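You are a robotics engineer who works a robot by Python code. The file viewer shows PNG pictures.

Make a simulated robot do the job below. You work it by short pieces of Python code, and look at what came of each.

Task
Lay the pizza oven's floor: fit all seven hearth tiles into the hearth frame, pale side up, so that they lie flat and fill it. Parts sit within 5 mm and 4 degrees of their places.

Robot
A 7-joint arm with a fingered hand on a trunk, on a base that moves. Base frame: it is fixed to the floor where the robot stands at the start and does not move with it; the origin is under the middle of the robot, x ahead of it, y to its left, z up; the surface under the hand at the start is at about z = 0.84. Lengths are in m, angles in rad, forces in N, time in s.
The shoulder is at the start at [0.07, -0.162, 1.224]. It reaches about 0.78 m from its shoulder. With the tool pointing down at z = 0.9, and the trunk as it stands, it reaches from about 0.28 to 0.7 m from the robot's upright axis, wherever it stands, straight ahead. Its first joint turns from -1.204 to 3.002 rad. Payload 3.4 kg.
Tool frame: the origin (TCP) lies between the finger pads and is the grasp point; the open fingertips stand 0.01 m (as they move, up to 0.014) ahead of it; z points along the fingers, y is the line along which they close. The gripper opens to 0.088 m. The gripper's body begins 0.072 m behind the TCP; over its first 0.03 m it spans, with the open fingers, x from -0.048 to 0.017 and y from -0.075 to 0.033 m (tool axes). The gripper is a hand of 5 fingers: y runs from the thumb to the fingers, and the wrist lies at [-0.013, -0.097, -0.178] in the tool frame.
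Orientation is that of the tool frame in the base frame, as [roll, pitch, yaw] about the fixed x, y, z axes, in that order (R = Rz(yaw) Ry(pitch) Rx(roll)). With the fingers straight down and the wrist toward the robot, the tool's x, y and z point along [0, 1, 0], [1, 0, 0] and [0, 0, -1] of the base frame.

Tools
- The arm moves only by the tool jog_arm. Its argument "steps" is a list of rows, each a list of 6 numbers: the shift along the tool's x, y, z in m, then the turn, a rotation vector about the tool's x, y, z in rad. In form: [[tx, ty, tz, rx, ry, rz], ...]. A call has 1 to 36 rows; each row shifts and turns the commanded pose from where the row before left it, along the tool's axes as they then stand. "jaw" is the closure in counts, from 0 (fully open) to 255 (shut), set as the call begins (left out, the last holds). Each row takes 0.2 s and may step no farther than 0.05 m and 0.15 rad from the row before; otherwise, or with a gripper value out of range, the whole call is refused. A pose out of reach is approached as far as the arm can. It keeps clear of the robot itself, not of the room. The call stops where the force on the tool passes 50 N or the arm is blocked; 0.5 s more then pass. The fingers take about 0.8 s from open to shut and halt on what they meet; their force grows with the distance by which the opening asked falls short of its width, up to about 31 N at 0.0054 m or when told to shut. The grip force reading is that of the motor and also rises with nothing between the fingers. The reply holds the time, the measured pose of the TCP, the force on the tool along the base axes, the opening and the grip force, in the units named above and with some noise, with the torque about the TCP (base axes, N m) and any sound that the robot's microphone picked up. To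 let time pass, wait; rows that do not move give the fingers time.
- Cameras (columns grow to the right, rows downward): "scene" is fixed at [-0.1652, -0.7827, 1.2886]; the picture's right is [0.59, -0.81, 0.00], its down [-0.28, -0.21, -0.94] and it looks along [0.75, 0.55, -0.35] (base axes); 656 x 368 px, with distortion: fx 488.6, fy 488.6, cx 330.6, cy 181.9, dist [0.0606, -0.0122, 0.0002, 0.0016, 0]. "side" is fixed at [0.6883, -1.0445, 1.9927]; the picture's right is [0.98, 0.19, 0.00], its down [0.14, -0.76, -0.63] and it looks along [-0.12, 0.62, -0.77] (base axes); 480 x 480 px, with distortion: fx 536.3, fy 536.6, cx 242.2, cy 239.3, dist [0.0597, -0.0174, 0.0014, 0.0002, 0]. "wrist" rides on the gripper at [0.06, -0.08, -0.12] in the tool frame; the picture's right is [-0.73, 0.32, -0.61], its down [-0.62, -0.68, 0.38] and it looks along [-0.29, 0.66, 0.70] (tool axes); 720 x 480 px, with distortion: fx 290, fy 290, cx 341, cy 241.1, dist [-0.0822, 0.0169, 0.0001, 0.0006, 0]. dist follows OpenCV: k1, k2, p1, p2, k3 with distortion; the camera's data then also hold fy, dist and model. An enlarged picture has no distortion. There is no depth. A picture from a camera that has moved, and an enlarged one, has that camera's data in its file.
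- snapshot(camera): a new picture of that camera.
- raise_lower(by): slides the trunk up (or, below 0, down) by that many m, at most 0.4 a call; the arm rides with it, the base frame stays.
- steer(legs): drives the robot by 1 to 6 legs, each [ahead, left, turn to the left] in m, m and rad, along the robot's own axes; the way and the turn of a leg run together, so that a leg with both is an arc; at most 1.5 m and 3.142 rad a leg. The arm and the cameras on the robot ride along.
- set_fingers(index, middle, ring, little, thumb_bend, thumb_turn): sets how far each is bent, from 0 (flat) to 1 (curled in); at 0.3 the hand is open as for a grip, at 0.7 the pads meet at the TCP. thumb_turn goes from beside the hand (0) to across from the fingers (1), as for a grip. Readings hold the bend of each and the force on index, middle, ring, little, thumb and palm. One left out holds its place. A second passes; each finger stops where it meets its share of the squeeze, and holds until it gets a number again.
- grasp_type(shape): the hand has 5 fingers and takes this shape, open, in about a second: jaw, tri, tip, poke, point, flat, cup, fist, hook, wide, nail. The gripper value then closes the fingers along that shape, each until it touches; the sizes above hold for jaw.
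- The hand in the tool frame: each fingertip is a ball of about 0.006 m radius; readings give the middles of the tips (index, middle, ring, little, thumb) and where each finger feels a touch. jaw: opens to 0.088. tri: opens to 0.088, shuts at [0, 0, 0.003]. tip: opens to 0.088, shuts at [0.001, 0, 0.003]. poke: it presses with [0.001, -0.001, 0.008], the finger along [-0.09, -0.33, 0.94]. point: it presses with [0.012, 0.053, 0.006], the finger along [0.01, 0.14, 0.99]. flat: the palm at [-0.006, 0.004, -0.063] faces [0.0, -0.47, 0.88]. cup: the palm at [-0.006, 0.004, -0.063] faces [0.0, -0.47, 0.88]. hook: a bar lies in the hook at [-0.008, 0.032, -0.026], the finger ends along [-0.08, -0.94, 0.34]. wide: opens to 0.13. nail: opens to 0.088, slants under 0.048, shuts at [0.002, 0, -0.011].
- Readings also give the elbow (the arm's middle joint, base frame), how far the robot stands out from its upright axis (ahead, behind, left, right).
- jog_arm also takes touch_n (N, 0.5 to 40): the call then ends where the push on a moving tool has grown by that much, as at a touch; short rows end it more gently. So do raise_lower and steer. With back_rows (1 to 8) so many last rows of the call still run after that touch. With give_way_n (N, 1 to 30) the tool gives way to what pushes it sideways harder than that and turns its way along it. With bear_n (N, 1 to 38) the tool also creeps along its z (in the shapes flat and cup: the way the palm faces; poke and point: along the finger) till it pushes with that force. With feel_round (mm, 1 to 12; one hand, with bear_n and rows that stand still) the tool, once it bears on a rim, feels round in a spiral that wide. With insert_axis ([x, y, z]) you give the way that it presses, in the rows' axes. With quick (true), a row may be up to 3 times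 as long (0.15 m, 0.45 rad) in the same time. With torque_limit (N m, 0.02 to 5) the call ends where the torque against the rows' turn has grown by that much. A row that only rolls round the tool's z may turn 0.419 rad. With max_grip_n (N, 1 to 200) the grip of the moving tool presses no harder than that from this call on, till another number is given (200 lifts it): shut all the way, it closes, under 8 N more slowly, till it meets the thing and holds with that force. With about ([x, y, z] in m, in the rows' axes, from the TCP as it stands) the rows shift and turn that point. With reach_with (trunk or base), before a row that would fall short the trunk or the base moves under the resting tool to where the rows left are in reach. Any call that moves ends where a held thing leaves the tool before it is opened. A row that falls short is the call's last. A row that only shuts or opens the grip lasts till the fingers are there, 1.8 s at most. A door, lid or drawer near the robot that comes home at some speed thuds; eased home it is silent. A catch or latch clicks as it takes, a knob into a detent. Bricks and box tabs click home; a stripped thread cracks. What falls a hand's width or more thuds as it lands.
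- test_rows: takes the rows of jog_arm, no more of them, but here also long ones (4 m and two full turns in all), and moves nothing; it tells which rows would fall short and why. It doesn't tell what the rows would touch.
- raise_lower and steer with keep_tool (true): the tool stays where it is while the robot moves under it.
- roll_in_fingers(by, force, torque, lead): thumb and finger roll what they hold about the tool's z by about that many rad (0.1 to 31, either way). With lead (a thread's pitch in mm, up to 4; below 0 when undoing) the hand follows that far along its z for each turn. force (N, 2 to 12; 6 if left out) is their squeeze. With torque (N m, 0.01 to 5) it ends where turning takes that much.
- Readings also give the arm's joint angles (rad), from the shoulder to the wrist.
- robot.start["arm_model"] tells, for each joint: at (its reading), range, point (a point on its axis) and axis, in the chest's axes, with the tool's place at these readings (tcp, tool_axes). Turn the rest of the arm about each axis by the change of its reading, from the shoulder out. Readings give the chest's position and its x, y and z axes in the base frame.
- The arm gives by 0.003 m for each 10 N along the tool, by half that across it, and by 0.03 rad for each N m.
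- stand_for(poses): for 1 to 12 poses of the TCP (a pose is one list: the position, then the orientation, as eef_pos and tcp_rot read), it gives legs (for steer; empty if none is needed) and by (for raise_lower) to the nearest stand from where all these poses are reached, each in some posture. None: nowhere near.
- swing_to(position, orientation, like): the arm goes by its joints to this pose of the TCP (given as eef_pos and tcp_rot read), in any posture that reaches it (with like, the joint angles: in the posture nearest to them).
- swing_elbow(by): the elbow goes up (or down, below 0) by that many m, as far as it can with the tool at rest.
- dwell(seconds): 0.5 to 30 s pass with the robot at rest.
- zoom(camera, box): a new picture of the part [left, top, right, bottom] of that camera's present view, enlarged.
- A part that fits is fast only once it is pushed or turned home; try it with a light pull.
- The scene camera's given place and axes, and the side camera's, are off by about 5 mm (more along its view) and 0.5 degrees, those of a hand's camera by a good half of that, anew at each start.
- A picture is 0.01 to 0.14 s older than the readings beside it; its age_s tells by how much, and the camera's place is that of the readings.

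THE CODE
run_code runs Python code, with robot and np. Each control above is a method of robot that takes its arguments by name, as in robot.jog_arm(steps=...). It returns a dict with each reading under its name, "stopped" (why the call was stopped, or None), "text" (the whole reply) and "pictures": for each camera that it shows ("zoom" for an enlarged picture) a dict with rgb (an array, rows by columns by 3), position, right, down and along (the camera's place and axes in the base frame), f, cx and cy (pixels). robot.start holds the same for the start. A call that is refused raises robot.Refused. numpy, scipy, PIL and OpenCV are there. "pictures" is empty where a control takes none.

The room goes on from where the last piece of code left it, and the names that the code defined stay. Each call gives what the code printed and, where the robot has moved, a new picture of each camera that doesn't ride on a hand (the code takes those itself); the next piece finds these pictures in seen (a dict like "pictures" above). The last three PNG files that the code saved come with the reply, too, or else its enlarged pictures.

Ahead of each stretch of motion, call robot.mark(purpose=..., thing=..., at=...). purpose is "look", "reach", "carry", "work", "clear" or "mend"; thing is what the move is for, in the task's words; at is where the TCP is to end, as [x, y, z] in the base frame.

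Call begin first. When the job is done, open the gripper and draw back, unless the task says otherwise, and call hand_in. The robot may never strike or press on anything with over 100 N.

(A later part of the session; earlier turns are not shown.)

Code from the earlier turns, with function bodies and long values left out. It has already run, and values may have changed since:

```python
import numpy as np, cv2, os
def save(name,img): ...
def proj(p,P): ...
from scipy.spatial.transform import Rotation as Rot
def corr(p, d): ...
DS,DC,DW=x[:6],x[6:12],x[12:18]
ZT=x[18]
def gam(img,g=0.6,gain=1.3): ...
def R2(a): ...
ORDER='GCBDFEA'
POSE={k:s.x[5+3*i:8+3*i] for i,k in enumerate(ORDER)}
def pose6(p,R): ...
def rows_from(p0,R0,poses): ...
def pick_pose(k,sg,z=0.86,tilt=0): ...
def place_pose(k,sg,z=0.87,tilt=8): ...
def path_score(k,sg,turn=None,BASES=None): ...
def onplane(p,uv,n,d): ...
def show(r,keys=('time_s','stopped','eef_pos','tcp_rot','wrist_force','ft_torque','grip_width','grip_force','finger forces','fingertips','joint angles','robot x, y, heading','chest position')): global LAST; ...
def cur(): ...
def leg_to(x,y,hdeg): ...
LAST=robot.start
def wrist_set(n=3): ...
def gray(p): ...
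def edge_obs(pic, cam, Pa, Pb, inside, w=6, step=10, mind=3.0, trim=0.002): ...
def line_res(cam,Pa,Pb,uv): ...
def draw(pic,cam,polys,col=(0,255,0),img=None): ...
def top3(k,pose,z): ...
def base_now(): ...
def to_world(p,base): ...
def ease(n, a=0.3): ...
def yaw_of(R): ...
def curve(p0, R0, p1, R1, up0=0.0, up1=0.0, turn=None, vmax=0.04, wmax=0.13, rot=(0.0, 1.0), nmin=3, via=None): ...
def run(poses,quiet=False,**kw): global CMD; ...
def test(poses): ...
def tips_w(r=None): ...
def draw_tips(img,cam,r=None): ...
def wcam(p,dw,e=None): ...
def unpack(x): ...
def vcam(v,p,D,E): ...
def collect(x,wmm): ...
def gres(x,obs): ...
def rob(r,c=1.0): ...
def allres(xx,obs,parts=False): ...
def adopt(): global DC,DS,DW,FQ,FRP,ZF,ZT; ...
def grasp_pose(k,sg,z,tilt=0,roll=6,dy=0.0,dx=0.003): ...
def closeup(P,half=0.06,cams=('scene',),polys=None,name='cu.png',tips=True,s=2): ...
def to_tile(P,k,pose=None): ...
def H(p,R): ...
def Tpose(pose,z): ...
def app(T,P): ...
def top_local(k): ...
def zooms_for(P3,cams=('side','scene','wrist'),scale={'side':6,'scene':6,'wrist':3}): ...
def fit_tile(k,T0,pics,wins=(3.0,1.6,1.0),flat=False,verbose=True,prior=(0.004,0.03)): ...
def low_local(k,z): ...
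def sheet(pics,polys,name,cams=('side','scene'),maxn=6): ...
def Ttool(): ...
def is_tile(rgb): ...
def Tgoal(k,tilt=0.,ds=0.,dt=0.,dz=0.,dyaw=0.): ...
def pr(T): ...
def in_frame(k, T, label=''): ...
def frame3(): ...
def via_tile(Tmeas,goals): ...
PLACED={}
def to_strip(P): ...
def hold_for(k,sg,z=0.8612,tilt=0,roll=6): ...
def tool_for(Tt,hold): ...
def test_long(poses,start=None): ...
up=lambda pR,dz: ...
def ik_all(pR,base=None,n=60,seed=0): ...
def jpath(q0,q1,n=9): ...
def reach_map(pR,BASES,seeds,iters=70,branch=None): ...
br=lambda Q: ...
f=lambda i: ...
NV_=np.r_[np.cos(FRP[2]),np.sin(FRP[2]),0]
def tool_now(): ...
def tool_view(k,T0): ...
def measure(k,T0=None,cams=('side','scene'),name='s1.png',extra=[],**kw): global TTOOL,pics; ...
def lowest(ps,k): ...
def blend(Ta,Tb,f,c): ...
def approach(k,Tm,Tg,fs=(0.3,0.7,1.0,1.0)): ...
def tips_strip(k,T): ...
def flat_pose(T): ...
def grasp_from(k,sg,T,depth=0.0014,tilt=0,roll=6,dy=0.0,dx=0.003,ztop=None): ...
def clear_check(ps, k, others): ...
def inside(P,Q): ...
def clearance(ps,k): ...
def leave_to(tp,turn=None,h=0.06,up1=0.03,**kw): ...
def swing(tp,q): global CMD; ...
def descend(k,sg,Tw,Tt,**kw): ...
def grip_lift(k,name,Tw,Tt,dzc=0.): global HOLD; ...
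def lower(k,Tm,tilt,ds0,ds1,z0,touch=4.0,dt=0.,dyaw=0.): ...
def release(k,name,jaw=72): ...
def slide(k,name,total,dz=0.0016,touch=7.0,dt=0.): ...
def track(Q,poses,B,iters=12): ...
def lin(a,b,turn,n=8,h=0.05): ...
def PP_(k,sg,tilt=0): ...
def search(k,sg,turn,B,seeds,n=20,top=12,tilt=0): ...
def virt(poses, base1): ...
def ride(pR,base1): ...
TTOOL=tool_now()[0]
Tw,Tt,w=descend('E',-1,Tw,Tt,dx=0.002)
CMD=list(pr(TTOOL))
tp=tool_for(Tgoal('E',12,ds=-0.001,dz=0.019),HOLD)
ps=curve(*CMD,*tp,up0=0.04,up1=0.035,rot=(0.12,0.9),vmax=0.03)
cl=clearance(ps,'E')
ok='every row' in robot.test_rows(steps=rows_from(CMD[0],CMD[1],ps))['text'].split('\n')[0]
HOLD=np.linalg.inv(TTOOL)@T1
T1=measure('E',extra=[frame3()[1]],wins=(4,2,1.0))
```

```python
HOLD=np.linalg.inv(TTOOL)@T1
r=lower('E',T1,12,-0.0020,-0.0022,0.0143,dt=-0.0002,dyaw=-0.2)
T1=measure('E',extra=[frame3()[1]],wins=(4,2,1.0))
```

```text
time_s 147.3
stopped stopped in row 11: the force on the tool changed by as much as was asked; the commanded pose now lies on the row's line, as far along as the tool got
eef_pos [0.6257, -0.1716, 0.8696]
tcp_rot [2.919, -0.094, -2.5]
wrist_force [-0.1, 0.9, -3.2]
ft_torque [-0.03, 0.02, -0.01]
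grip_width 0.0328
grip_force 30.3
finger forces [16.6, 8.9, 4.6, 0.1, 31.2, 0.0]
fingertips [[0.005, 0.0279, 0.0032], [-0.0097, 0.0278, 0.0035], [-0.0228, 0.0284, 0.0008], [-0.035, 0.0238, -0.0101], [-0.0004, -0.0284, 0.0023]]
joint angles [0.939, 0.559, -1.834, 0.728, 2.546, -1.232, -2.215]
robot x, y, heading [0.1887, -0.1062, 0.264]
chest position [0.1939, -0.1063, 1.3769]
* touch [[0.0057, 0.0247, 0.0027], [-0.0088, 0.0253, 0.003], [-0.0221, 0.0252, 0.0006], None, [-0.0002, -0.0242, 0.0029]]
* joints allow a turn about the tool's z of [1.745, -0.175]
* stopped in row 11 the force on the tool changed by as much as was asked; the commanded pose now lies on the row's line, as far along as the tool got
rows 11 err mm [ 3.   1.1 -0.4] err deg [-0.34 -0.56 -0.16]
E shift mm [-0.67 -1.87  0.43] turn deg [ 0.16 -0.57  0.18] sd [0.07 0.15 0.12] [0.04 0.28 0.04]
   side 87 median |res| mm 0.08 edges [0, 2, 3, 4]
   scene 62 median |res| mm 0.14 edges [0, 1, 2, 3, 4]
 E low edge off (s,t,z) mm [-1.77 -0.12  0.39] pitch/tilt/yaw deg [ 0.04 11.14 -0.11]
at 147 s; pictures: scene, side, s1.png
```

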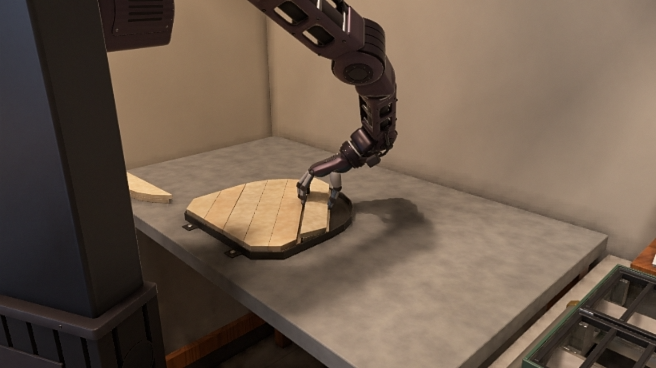

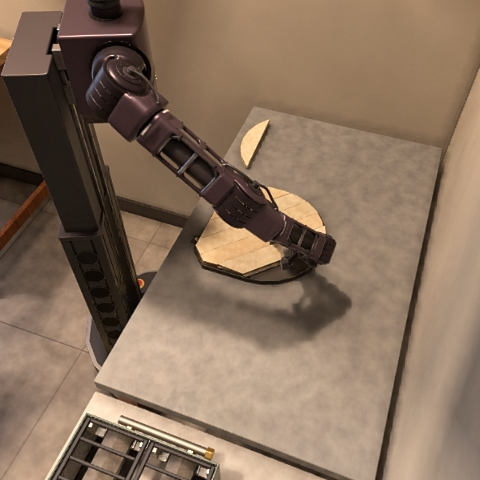

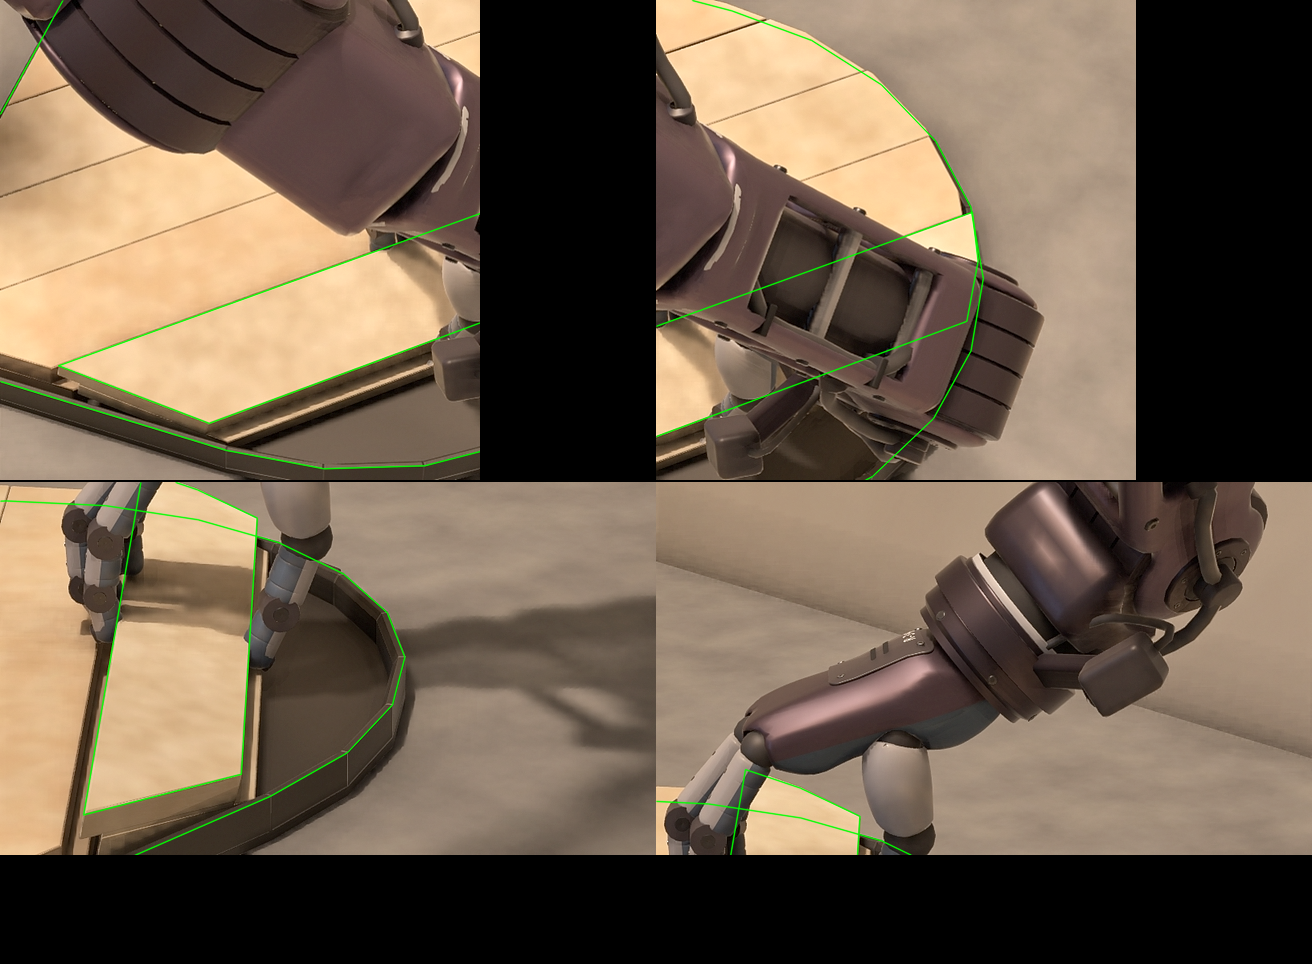

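```python
CMD=list(pr(TTOOL))
out=release('E','sixth hearth tile')
```

```text
time_s 148.8
stopped None
eef_pos [0.6254, -0.1716, 0.87]
tcp_rot [2.917, -0.092, -2.499]
wrist_force [-0.2, -0.3, 0.1]
ft_torque [0.01, 0.0, 0.02]
grip_width 0.0646
grip_force 0.1
finger forces [0.0, 0.1, 0.0, 0.0, 0.1, 0.0]
fingertips [[0.0054, 0.0369, 0.0039], [-0.0087, 0.0369, 0.0042], [-0.0237, 0.0374, -0.0001], [-0.0351, 0.0395, -0.0117], [0.0002, -0.0385, 0.003]]
joint angles [0.939, 0.559, -1.833, 0.726, 2.546, -1.236, -2.217]
robot x, y, heading [0.1887, -0.1062, 0.264]
chest position [0.1927, -0.1062, 1.3772]
* mean force [-0.18, 0.02, -0.85]
* joints allow a turn about the tool's z of [1.745, -0.175]
rows 3 err mm [ 0.1 -1.  -1.5] err deg [ 0.12 -0.04 -0.  ]
E shift mm [0.28 0.1  0.17] turn deg [ 0.06 -0.43 -0.16] sd [0.06 0.16 0.11] [0.04 0.2  0.04]
   side 93 median |res| mm 0.08 edges [0, 2, 3, 4]
   scene 82 median |res| mm 0.09 edges [0, 1, 2, 3, 4]
 E low edge off (s,t,z) mm [0.35 0.03 0.38] pitch/tilt/yaw deg [ 0.06 -0.43 -0.16]
[[ 9.7 10.2 10.2 10.1 14.4]
 [-8.6  5.4 20.8 33.2 -2.4]
 [10.7  9.1 12.  22.6 -6.2]]
at 149 s; pictures: scene, side, s1.png
```

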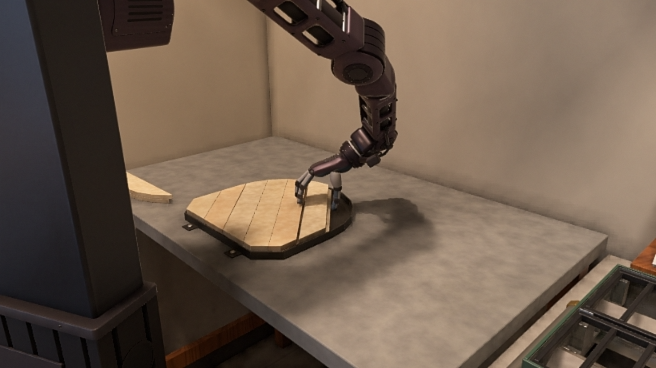

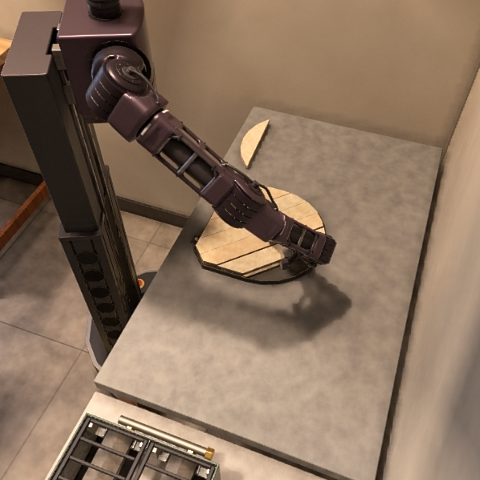

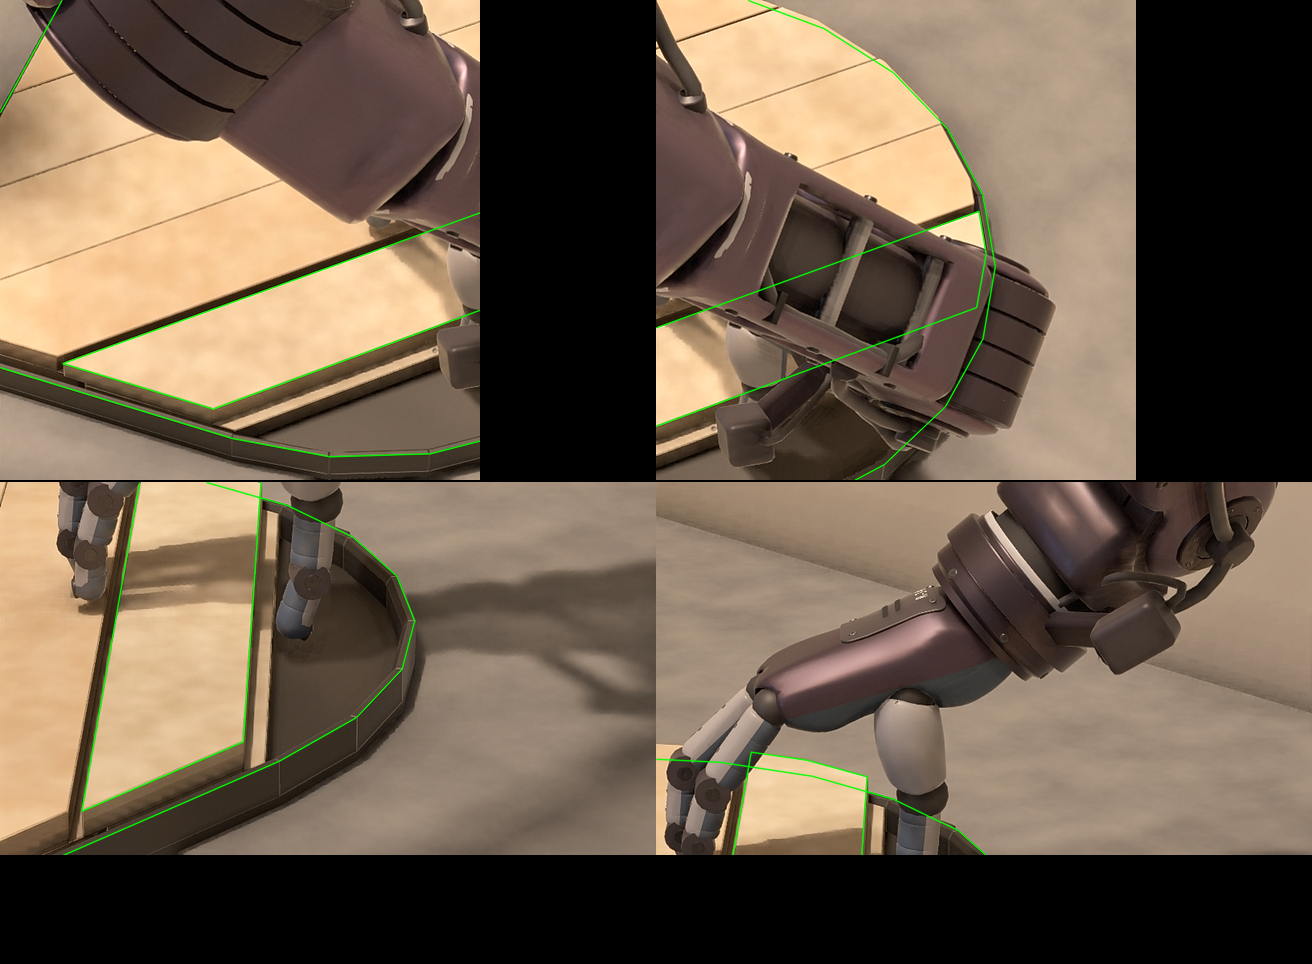

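```python
slide('E','sixth hearth tile',0.0163,dz=0.002)
out=tips_strip('E',PLACED['E'])
```

```text
time_s 151.1
stopped None
eef_pos [0.6163, -0.1595, 0.8726]
tcp_rot [2.919, -0.093, -2.501]
wrist_force [1.6, -2.3, 0.8]
ft_torque [-0.04, -0.05, -0.01]
grip_width 0.0649
grip_force 0.0
finger forces [0.1, 0.0, 0.1, 0.0, 2.9, 0.0]
fingertips [[0.0054, 0.0369, 0.0039], [-0.0087, 0.0369, 0.0042], [-0.0237, 0.0374, -0.0001], [-0.0351, 0.0395, -0.0117], [0.0007, -0.0387, 0.0031]]
joint angles [0.925, 0.585, -1.772, 0.831, 2.468, -1.183, -2.142]
robot x, y, heading [0.1887, -0.1062, 0.264]
chest position [0.1929, -0.1067, 1.3769]
* touch [None, None, None, None, [-0.001, -0.037, 0.0047]]
* joints allow a turn about the tool's z of [1.745, -0.349]
rows 9 err mm [ 0.3 -2.3 -0.9] err deg [-0.   -0.07 -0.11]
E shift mm [-2.52  0.37  0.19] turn deg [ 0.04 -0.77 -0.11] sd [0.06 0.18 0.11] [0.04 0.19 0.03]
   side 83 median |res| mm 0.05 edges [0, 2, 3, 4]
   scene 83 median |res| mm 0.12 edges [0, 1, 2, 3, 4]
 E low edge off (s,t,z) mm [-3.8   0.32  0.61] pitch/tilt/yaw deg [ 0.04 -0.77 -0.11]
[[ 21.2  21.8  21.8  21.6   3. ]
 [-11.    3.   18.3  30.8  -5.2]
 [ 12.1  10.5  13.4  24.   -5.2]]
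at 151 s; pictures: scene, side, s1.png
```

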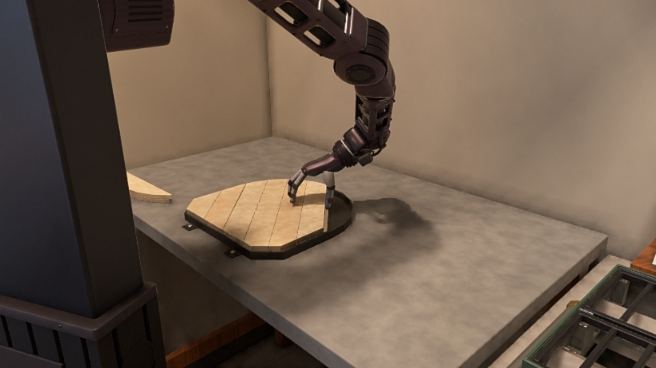

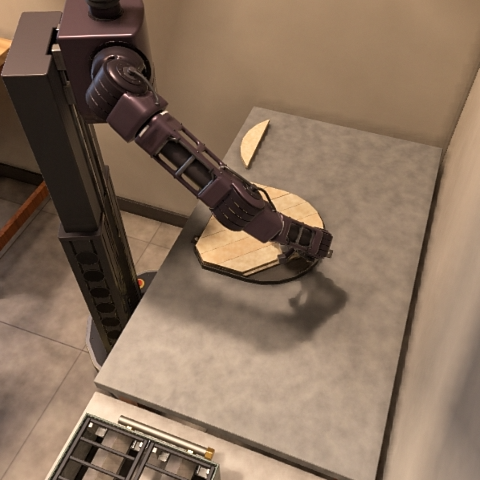

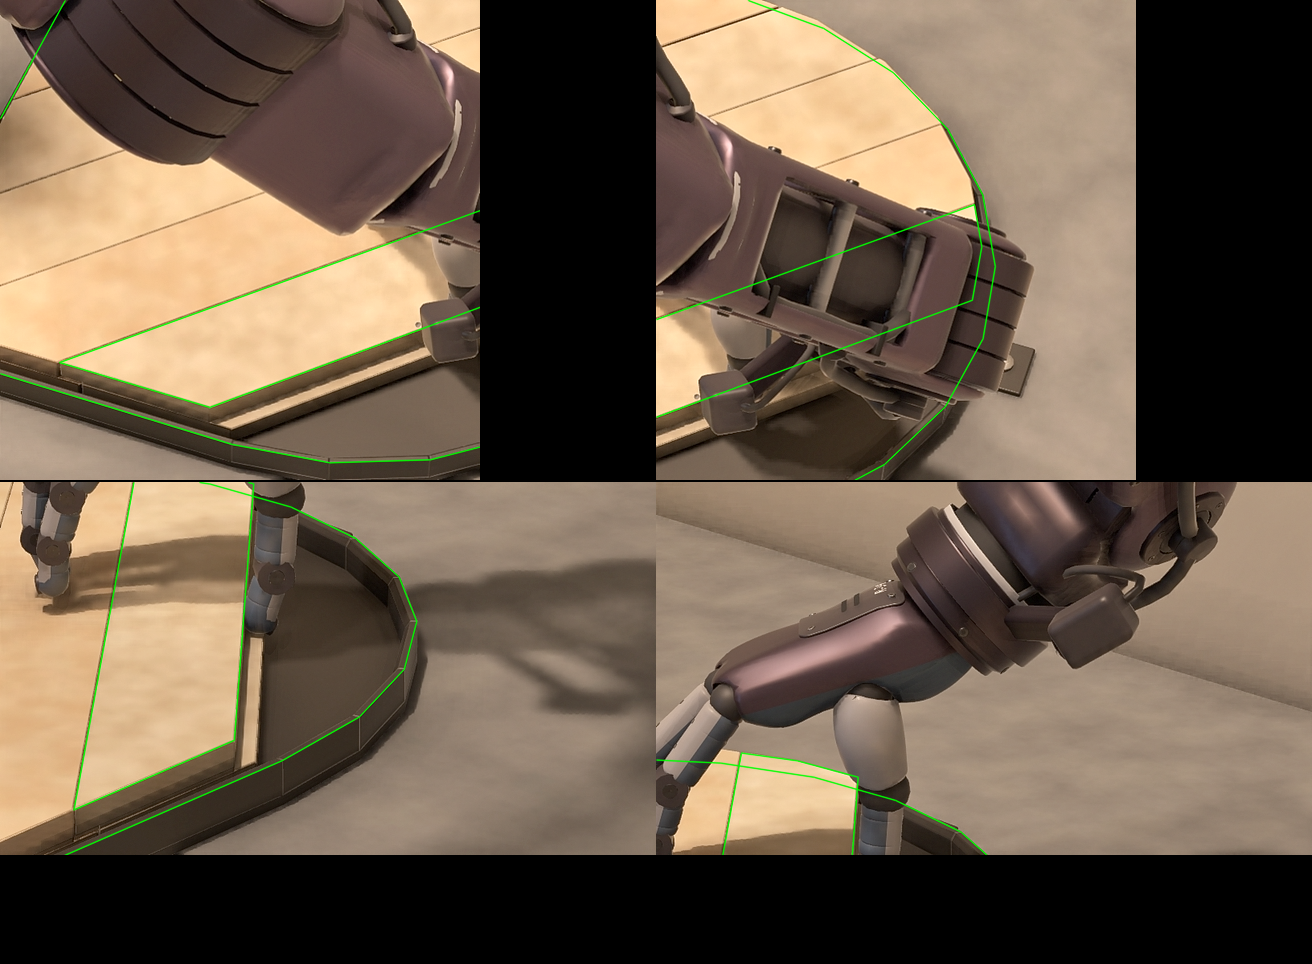

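```python
qn=np.array(LAST['joint angles']); pkA,plA=PP_('A',1)
B=np.array([(x,y,np.radians(h),z) for x in (0.14,0.17,0.20) for y in (-0.05,0,0.05,0.1,0.15,0.2) for h in (30,40,50,60,70) for z in (1.377,1.41,1.44)])
Q=np.tile(qn,(len(B),1))
m0,Qp=track(Q,[up(pkA,0.045)],B,50); m1,Q1=track(Qp[:,0],[pkA],B,15)
m3,Q3=track(Q1[:,-1],lin(pkA,plA,133.1,24),B,8)
w=np.minimum(np.minimum(m0[:,0],m1[:,0]),m3.min(1)); st=np.abs(np.diff(np.concatenate([Q1,Q3],1),axis=1)).max((1,2))
for z in (1.377,1.41,1.44):
  ii=[i for i in np.argsort(-w) if abs(B[i,3]-z)<1e-3][:10]
  for i in ii: print(B[i,[0,1]],np.degrees(B[i,2]).round(),B[i,3],w[i].round(2),st[i].round(2),Q1[i,-1].round(2),Q3[i,12].round(2),Q3[i,-1].round(2))
  print()
```

```text
[0.2  0.15] 70.0 1.377 0.48 0.34 [ 0.66  1.13 -1.79  1.73  1.91 -0.53 -1.68] [ 0.43  1.57 -1.99  2.02  0.93 -0.73 -2.22] [-0.36  1.17 -2.04  1.09 -0.85 -0.64 -1.26]
[0.17 0.15] 70.0 1.377 0.46 0.37 [ 0.65  1.16 -1.76  1.65  2.04 -0.6  -1.83] [ 0.45  1.59 -1.96  1.94  1.07 -0.71 -2.4 ] [-0.36  1.16 -2.05  0.97 -0.98 -0.57 -1.09]
[0.2 0.2] 70.0 1.377 0.45 0.45 [ 0.55  1.22 -1.79  1.79  1.91 -0.46 -1.76] [ 0.27  1.58 -1.99  1.96  0.79 -0.57 -2.14] [-0.55  1.01 -2.    0.75 -1.04 -0.64 -0.93]
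[0.2 0.2] 60.0 1.377 0.45 0.37 [ 0.69  1.09 -1.82  1.76  1.78 -0.61 -1.65] [ 0.52  1.57 -1.99  2.    0.92 -0.82 -2.38] [-0.25  1.21 -2.09  0.98 -1.02 -0.55 -1.24]
[0.2 0.1] 70.0 1.377 0.44 0.3 [ 0.74  1.04 -1.78  1.64  1.95 -0.61 -1.64] [ 0.6   1.53 -2.    2.05  1.03 -0.87 -2.25] [-0.16  1.28 -2.1   1.32 -0.67 -0.63 -1.53]
[0.17 0.1 ] 70.0 1.377 0.42 0.31 [ 0.74  1.06 -1.76  1.56  2.05 -0.67 -1.78] [ 0.62  1.56 -1.97  1.97  1.14 -0.86 -2.4 ] [-0.14  1.28 -2.12  1.22 -0.77 -0.54 -1.41]
[0.2  0.15] 60.0 1.377 0.41 0.31 [ 0.78  0.98 -1.83  1.68  1.82 -0.67 -1.61] [ 0.7   1.51 -2.04  2.04  0.99 -0.96 -2.37] [-0.02  1.32 -2.15  1.24 -0.77 -0.53 -1.6 ]
[0.14 0.15] 70.0 1.377 0.41 0.42 [ 0.65  1.18 -1.73  1.56  2.14 -0.68 -1.97] [ 0.46  1.61 -1.93  1.85  1.21 -0.7  -2.58] [-0.37  1.14 -2.05  0.81 -1.18 -0.5  -0.86]
[0.2  0.05] 70.0 1.377 0.41 0.27 [ 0.81  0.93 -1.77  1.52  2.   -0.68 -1.63] [ 0.77  1.46 -2.03  2.05  1.13 -0.98 -2.25] [ 0.04  1.36 -2.16  1.5  -0.47 -0.62 -1.8 ]
[0.17 0.2 ] 60.0 1.377 0.4 0.41 [ 0.71  1.11 -1.81  1.68  1.91 -0.67 -1.8 ] [ 0.56  1.59 -1.97  1.92  1.04 -0.81 -2.54] [-0.23  1.19 -2.1   0.84 -1.19 -0.49 -1.02]

[0.2  0.15] 70.0 1.41 0.56 0.41 [ 0.58  1.05 -1.75  1.59  1.99 -0.53 -1.8 ] [ 0.4   1.46 -1.99  1.9   0.93 -0.67 -2.2 ] [-0.43  1.07 -1.9   0.91 -0.91 -0.53 -1.22]
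[0.17 0.1 ] 70.0 1.41 0.53 0.36 [ 0.66  0.98 -1.71  1.41  2.11 -0.68 -1.88] [ 0.56  1.45 -1.97  1.85  1.15 -0.79 -2.39] [-0.27  1.18 -1.92  1.05 -0.79 -0.45 -1.41]
[0.2 0.1] 70.0 1.41 0.52 0.33 [ 0.66  0.96 -1.74  1.5   2.02 -0.61 -1.76] [ 0.56  1.42 -2.    1.93  1.04 -0.8  -2.23] [-0.25  1.18 -1.97  1.17 -0.67 -0.55 -1.53]
[0.2  0.05] 70.0 1.41 0.49 0.3 [ 0.73  0.85 -1.73  1.37  2.06 -0.69 -1.75] [ 0.71  1.36 -2.03  1.93  1.14 -0.91 -2.24] [-0.06  1.26 -2.04  1.35 -0.44 -0.57 -1.81]
[0.2  0.15] 60.0 1.41 0.49 0.36 [ 0.71  0.9  -1.8   1.54  1.89 -0.65 -1.72] [ 0.64  1.4  -2.04  1.92  0.99 -0.89 -2.34] [-0.15  1.22 -1.98  1.07 -0.79 -0.46 -1.59]
[0.17 0.05] 70.0 1.41 0.47 0.31 [ 0.73  0.87 -1.7   1.28  2.13 -0.76 -1.86] [ 0.72  1.39 -2.    1.85  1.23 -0.9  -2.39] [-0.06  1.26 -2.02  1.25 -0.5  -0.46 -1.75]
[0.2 0.2] 60.0 1.41 0.46 0.46 [ 0.62  1.01 -1.8   1.61  1.86 -0.6  -1.77] [ 0.48  1.46 -2.01  1.88  0.92 -0.76 -2.35] [-0.36  1.09 -1.9   0.76 -1.15 -0.45 -1.14]
[0.17 0.15] 70.0 1.41 0.45 0.46 [ 0.57  1.07 -1.71  1.51  2.1  -0.61 -1.94] [ 0.41  1.48 -1.95  1.82  1.08 -0.65 -2.38] [-0.47  1.05 -1.83  0.75 -1.14 -0.44 -1.01]
[0.2 0. ] 70.0 1.41 0.43 0.27 [ 0.79  0.73 -1.71  1.2   2.11 -0.78 -1.76] [ 0.85  1.27 -2.07  1.89  1.24 -0.98 -2.24] [ 0.13  1.31 -2.1   1.49 -0.22 -0.59 -2.07]
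[0.2 0.1] 60.0 1.41 0.42 0.31 [ 0.77  0.79 -1.8   1.42  1.94 -0.71 -1.71] [ 0.79  1.32 -2.09  1.93  1.08 -0.98 -2.31] [ 0.06  1.29 -2.07  1.28 -0.48 -0.49 -1.95]

[0.17 0.1 ] 70.0 1.44 0.56 0.42 [ 0.58  0.89 -1.65  1.26  2.15 -0.71 -1.98] [ 0.51  1.35 -1.96  1.73  1.18 -0.74 -2.4 ] [-0.38  1.07 -1.71  0.86 -0.89 -0.34 -1.4 ]
[0.2 0.1] 70.0 1.44 0.55 0.39 [ 0.59  0.88 -1.69  1.34  2.08 -0.63 -1.87] [ 0.51  1.32 -2.    1.81  1.06 -0.75 -2.23] [-0.32  1.08 -1.86  0.99 -0.69 -0.46 -1.53]
[0.2  0.05] 70.0 1.44 0.51 0.33 [ 0.66  0.77 -1.68  1.21  2.1  -0.71 -1.86] [ 0.65  1.27 -2.02  1.81  1.15 -0.85 -2.25] [-0.13  1.16 -1.95  1.2  -0.43 -0.5  -1.82]
[0.2  0.15] 60.0 1.44 0.51 0.42 [ 0.64  0.83 -1.77  1.39  1.96 -0.66 -1.84] [ 0.59  1.31 -2.04  1.8   1.01 -0.82 -2.33] [-0.25  1.11 -1.82  0.88 -0.86 -0.37 -1.55]
[0.17 0.05] 70.0 1.44 0.51 0.35 [ 0.65  0.78 -1.64  1.11  2.16 -0.8  -1.96] [ 0.65  1.3  -1.99  1.73  1.25 -0.84 -2.4 ] [-0.16  1.17 -1.88  1.09 -0.5  -0.39 -1.77]
[0.2 0. ] 70.0 1.44 0.47 0.32 [ 0.71  0.65 -1.65  1.02  2.14 -0.82 -1.88] [ 0.78  1.19 -2.05  1.77  1.26 -0.92 -2.26] [ 0.06  1.21 -2.03  1.35 -0.19 -0.54 -2.07]
[0.2 0.1] 60.0 1.44 0.47 0.35 [ 0.7   0.72 -1.76  1.27  2.   -0.73 -1.82] [ 0.73  1.23 -2.09  1.81  1.09 -0.91 -2.32] [-0.03  1.19 -1.96  1.12 -0.49 -0.43 -1.94]
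[0.17 0.  ] 70.0 1.44 0.44 0.34 [ 0.71  0.64 -1.62  0.9   2.19 -0.9  -1.98] [ 0.78  1.22 -2.02  1.69  1.33 -0.92 -2.4 ] [ 0.06  1.22 -2.    1.25 -0.2  -0.43 -2.07]
[0.2  0.05] 60.0 1.44 0.42 0.31 [ 0.75  0.59 -1.75  1.1   2.05 -0.81 -1.84] [ 0.85  1.14 -2.12  1.79  1.18 -0.98 -2.3 ] [ 0.17  1.23 -2.06  1.29 -0.21 -0.49 -2.23]
[0.17 0.15] 60.0 1.44 0.42 0.64 [ 0.64  0.84 -1.74  1.3   2.05 -0.73 -1.96] [ 0.62  1.33 -2.02  1.72  1.12 -0.81 -2.49] [-0.34  1.09 -1.6   0.72 -1.22 -0.23 -1.31]
at 151 s; pictures: none, as the robot has not moved
```

```python
bx,by,bh,bz=base_now()
def box_pts(x0,x1,y0,y1,z): return np.c_[np.array([[x0,y0],[x1,y0],[x1,y1],[x0,y1]])@R2(bh).T+[bx,by],np.full(4,z)]
ims=[]
for cam,d in (('side',DS),('scene',DC)):
    p=robot.snapshot(camera=cam)['pictures'][cam]; c=corr(p,d); s=2
    im=cv2.resize(gam(p['rgb'],0.6,1.1),None,fx=s,fy=s,interpolation=cv2.INTER_CUBIC)
    for P,col in ((box_pts(-0.1,0.1,-0.1,0.1,0.84),(0,255,0)),(box_pts(-0.2,0.0,-0.1,0.1,0.84),(255,0,0)),(np.c_[bx+0.261*np.cos(np.linspace(0,6.28,30)),by+0.261*np.sin(np.linspace(0,6.28,30)),np.full(30,0.2)],(0,200,255))):
        uv=(proj(c,P)+0.5)*s-0.5; cv2.polylines(im,[uv.round().astype(np.int32)],True,col,1)
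    save('col_'+cam+'.png',im)
```

```text
at 151 s; pictures: col_side.png, col_scene.png
```

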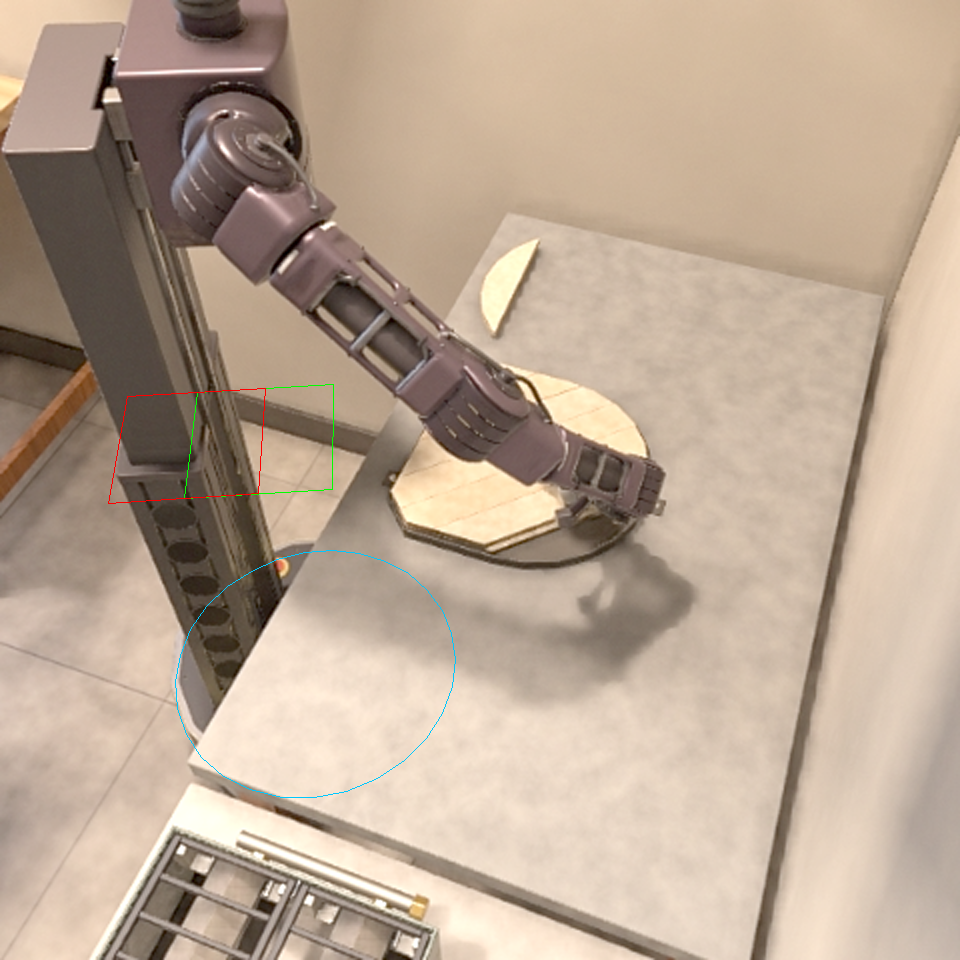

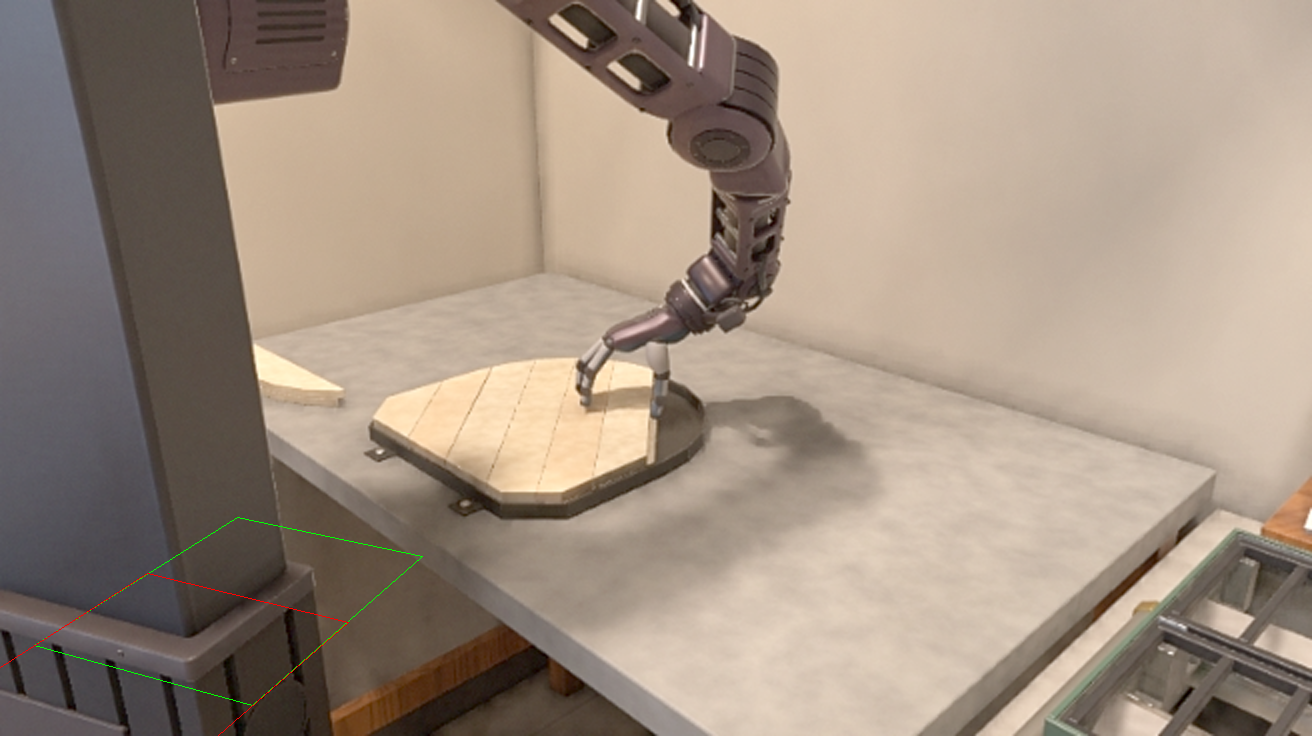

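```python
b1=(0.185+0.004,0.09,np.radians(65),bz)
g=grasp_from('A',1,Tpose(POSE['A'],ZT),dx=0.002); pre=up(g,0.065)
pre0=virt([pre],b1)[0]; print(pre0[0],yaw_of(pre0[1]),yaw_of(CMD[1]))
ps=leave_to(pre0,h=0.05,up1=0.,vmax=0.035); print(np.array([p for p,R in ps]).round(3)); test(ps)
path=[g,up(g,0.02)]+lin(up(g,0.03),up(plA,0.02),133.1,12,0.03)+[plA,(plA[0]-NV_*0.02,plA[1]),up(plA,0.1)]
test_long([pre0]+virt(path,b1))
for b2 in [(0.17,0.09,np.radians(62),bz),(0.2,0.075,np.radians(62),bz),(0.2,0.1,np.radians(68),bz)]:
    test_long([pre0]+virt([pre]+path,b2))
leg=leg_to(0.185,0.09,65); print(leg)
```

```text
[ 0.5118 -0.2116  0.9258] 122.0463540465208 125.59390728362276
[[ 0.618 -0.161  0.885]
 [ 0.609 -0.171  0.912]
 [ 0.582 -0.183  0.925]
 [ 0.552 -0.195  0.928]
 [ 0.523 -0.207  0.927]
 [ 0.512 -0.212  0.926]]
6 max step 0.032 0.097 every row is in reach
every row is in reach
every row is in reach
every row is in reach
every row is in reach
[0.12743377741294265, 0.15746497181767513, 0.8704640137963142]
at 151 s; pictures: scene, side
```

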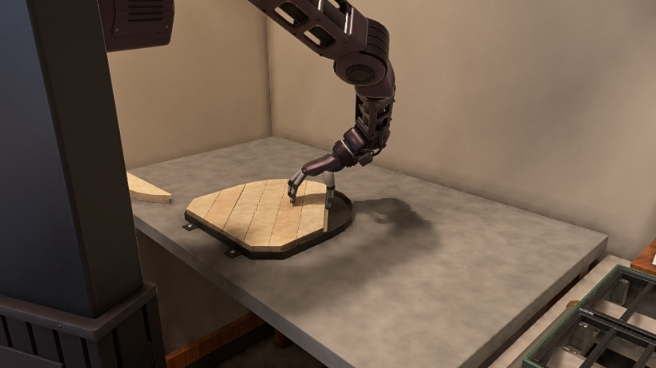

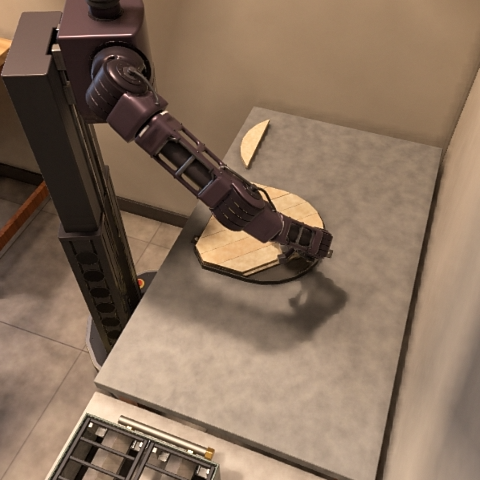

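```python
robot.mark(purpose='clear',thing='sixth hearth tile',at=[float(v) for v in pre0[0]])
ps=[(CMD[0]+NV_*0.003+[0,0,0.0015],CMD[1])]+[(ps[0][0]+NV_*0.002,ps[0][1])]+ps[1:]
r=run(ps,quiet=True,jaw=62)
robot.mark(purpose='reach',thing='seventh hearth tile',at=[float(v) for v in g[0]])
r=robot.steer(legs=[leg_to(0.185,0.09,65)]); show(r)
TTOOL=tool_now()[0]; CMD=list(pr(TTOOL)); print(CMD[0],yaw_of(CMD[1]),pre[0])
for k in ORDER[:6]:
    T=measure(k,PLACED[k],extra=[frame3()[1]],wins=(2,1.0),name='s_%s.png'%k,verbose=False) if k in 'FE' else None
```

```text
time_s 153.1
stopped None
eef_pos [0.5101, -0.2124, 0.9258]
wrist_force [-0.2, 0.0, -0.2]
grip_width 0.0669
joint angles [1.154, 1.04, -2.084, 1.813, 1.995, -0.642, -1.531]
* joints allow a turn about the tool's z of [0.349, -2.967]
rows 7 err mm [-1.7 -0.8 -0. ] err deg [ 0.26 -0.02 -0.01]
time_s 155.9
stopped None
eef_pos [0.4773, 0.265, 0.9236]
tcp_rot [3.14, -0.102, -1.708]
wrist_force [-0.5, 0.1, -0.4]
ft_torque [0.01, -0.03, 0.02]
grip_width 0.0669
grip_force 0.1
finger forces [0.0, 0.0, 0.0, 0.0, 0.0, 0.0]
fingertips [[0.0056, 0.0392, 0.0044], [-0.0094, 0.039, 0.0038], [-0.0227, 0.0389, 0.0001], [-0.0351, 0.0395, -0.0117], [-0.0008, -0.0395, 0.0022]]
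joint angles [1.152, 1.04, -2.084, 1.812, 1.997, -0.644, -1.534]
robot x, y, heading [0.1894, 0.0887, 1.138]
chest position [0.1902, 0.0898, 1.3749]
[0.4749 0.2646 0.9262] 172.12334132161902 [0.4747 0.2662 0.9258]
 F low edge off (s,t,z) mm [-2.81  0.11  1.47] pitch/tilt/yaw deg [-0.02 -2.07 -0.06]
 E low edge off (s,t,z) mm [-3.78  0.42  0.66] pitch/tilt/yaw deg [ 0.06 -0.99 -0.11]
at 156 s; pictures: scene, side, s_F.png, s_E.png
```

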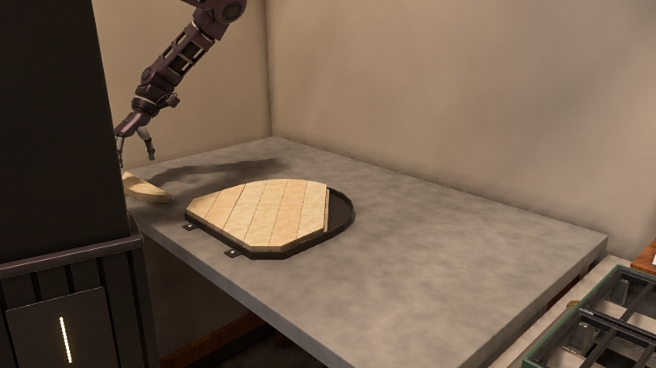

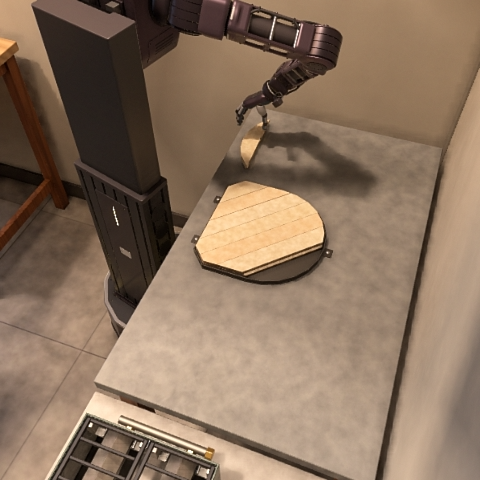

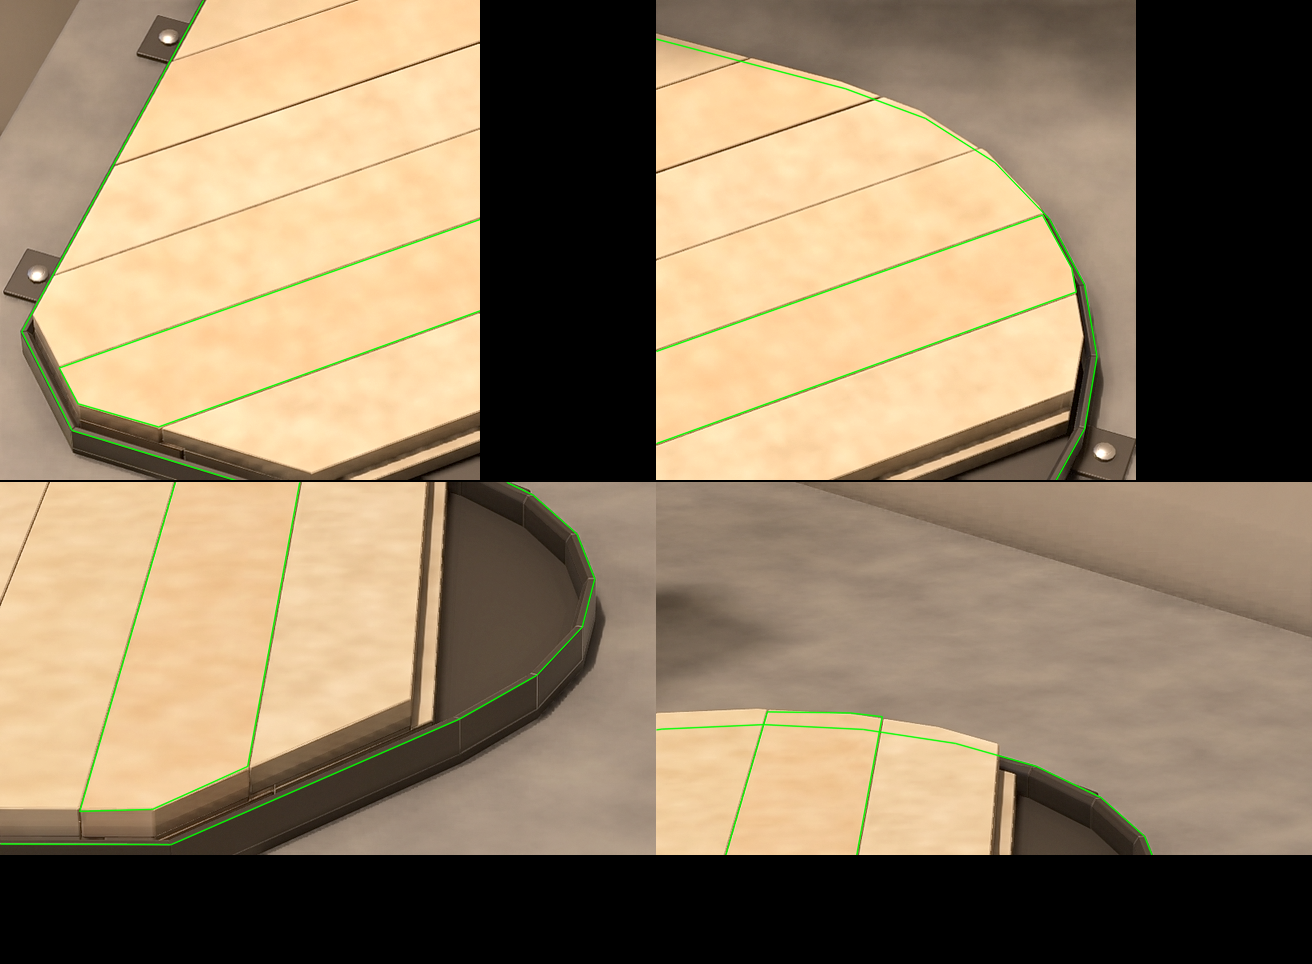

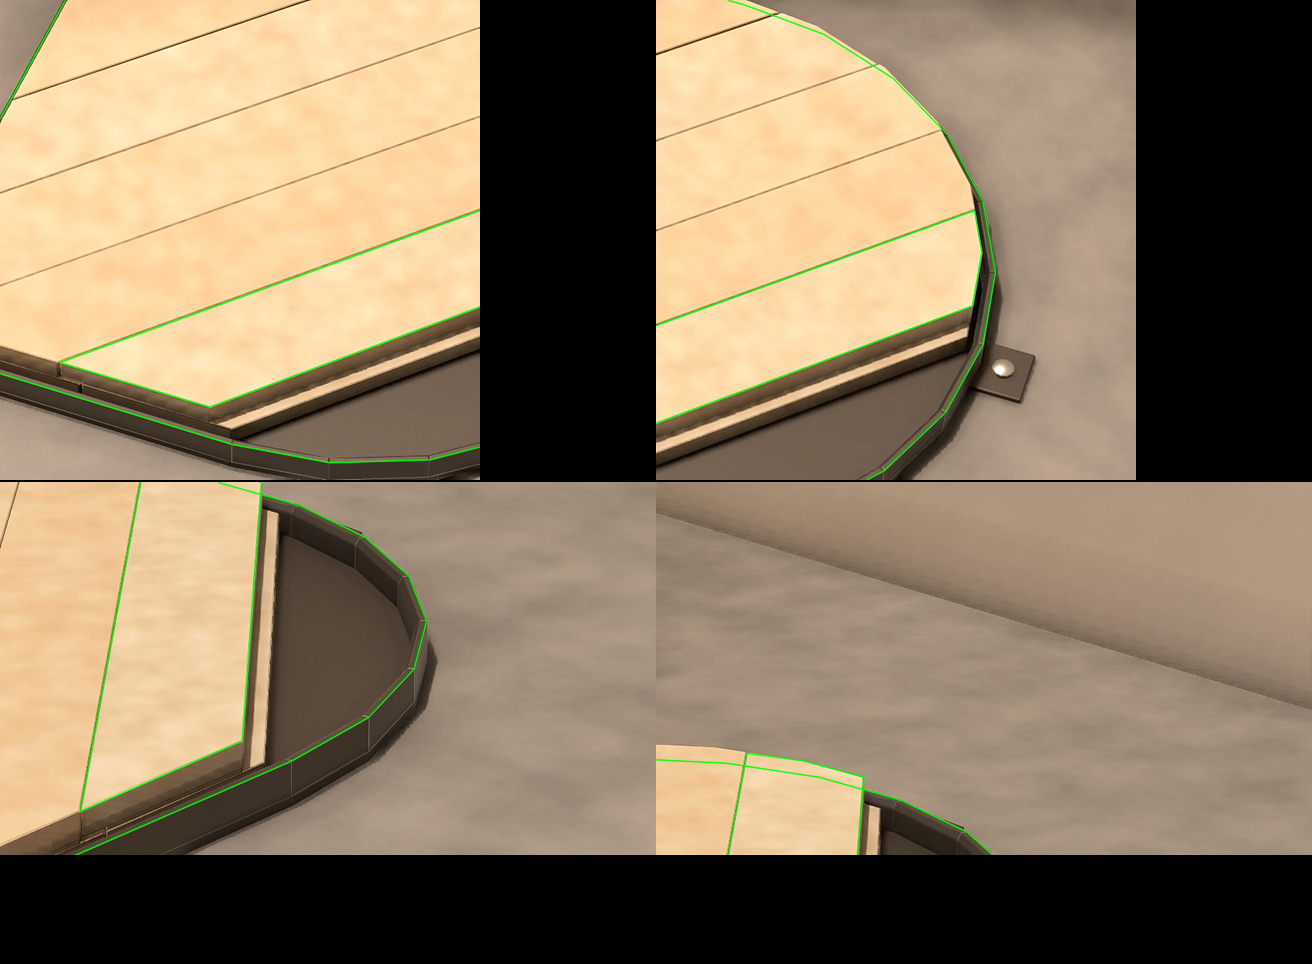

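```python
Tw,Tt=tool_view('A',Tpose(POSE['A'],ZT))
w=grasp_from('A',1,Tw,dx=0.002)[0]-Tt[:3,3]; print('wanted',w)
if np.abs(w[:2]).max()<0.005 and abs(w[2]+0.065)<0.004:
    Tw,Tt,w=descend('A',1,Tw,Tt,dx=0.002,depth=0.0010)
    closeup(Tt[:3,3],half=0.07,cams=('side','scene'),name='cu.png')
```

```text
A shift mm [2.55 2.5  0.63] turn deg [ 0.03 -0.01 -0.06] sd [0.4  0.74 0.86] [0.17 0.17 0.13]
   wrist 165 median |res| mm 0.07 edges [1, 2, 3, 4, 6, 7, 8]
tool [0.4749 0.2646 0.9262] tips in tile frame (s from faces, t, z from top) mm
[[  9.7   9.5   9.5  10.1  15.9]
 [  7.4  -7.6 -21.2 -34.8   0.4]
 [ 59.7  58.8  61.1  71.6  60.8]]
wanted [-0.0031 -0.0004 -0.0647]
time_s 157.3
stopped None
eef_pos [0.4721, 0.265, 0.8597]
wrist_force [0.3, -0.7, 0.1]
grip_width 0.0669
joint angles [0.953, 0.916, -2.004, 1.58, 2.07, -0.604, -1.686]
* joints allow a turn about the tool's z of [1.571, -3.142]
rows 5 err mm [ 0.3  0.9 -2.2] err deg [-0.17 -0.24 -0.21]
A shift mm [-1.17 -0.82  0.32] turn deg [-0.01 -0.01  0.03] sd [0.45 0.68 0.62] [0.17 0.17 0.14]
   wrist 244 median |res| mm 0.06 edges [0, 1, 2, 3, 4, 5, 6, 7, 8]
tool [0.4728 0.2652 0.862 ] tips in tile frame (s from faces, t, z from top) mm
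[[ 13.   12.8  12.6  13.2  12.6]
 [  7.6  -7.4 -21.  -34.6   1.1]
 [ -5.   -6.   -3.7   6.7  -3.3]]
wanted [ 0.0003 -0.0004  0.0001]
at 157 s; pictures: scene, side, cu_side.png, cu_scene.png
```

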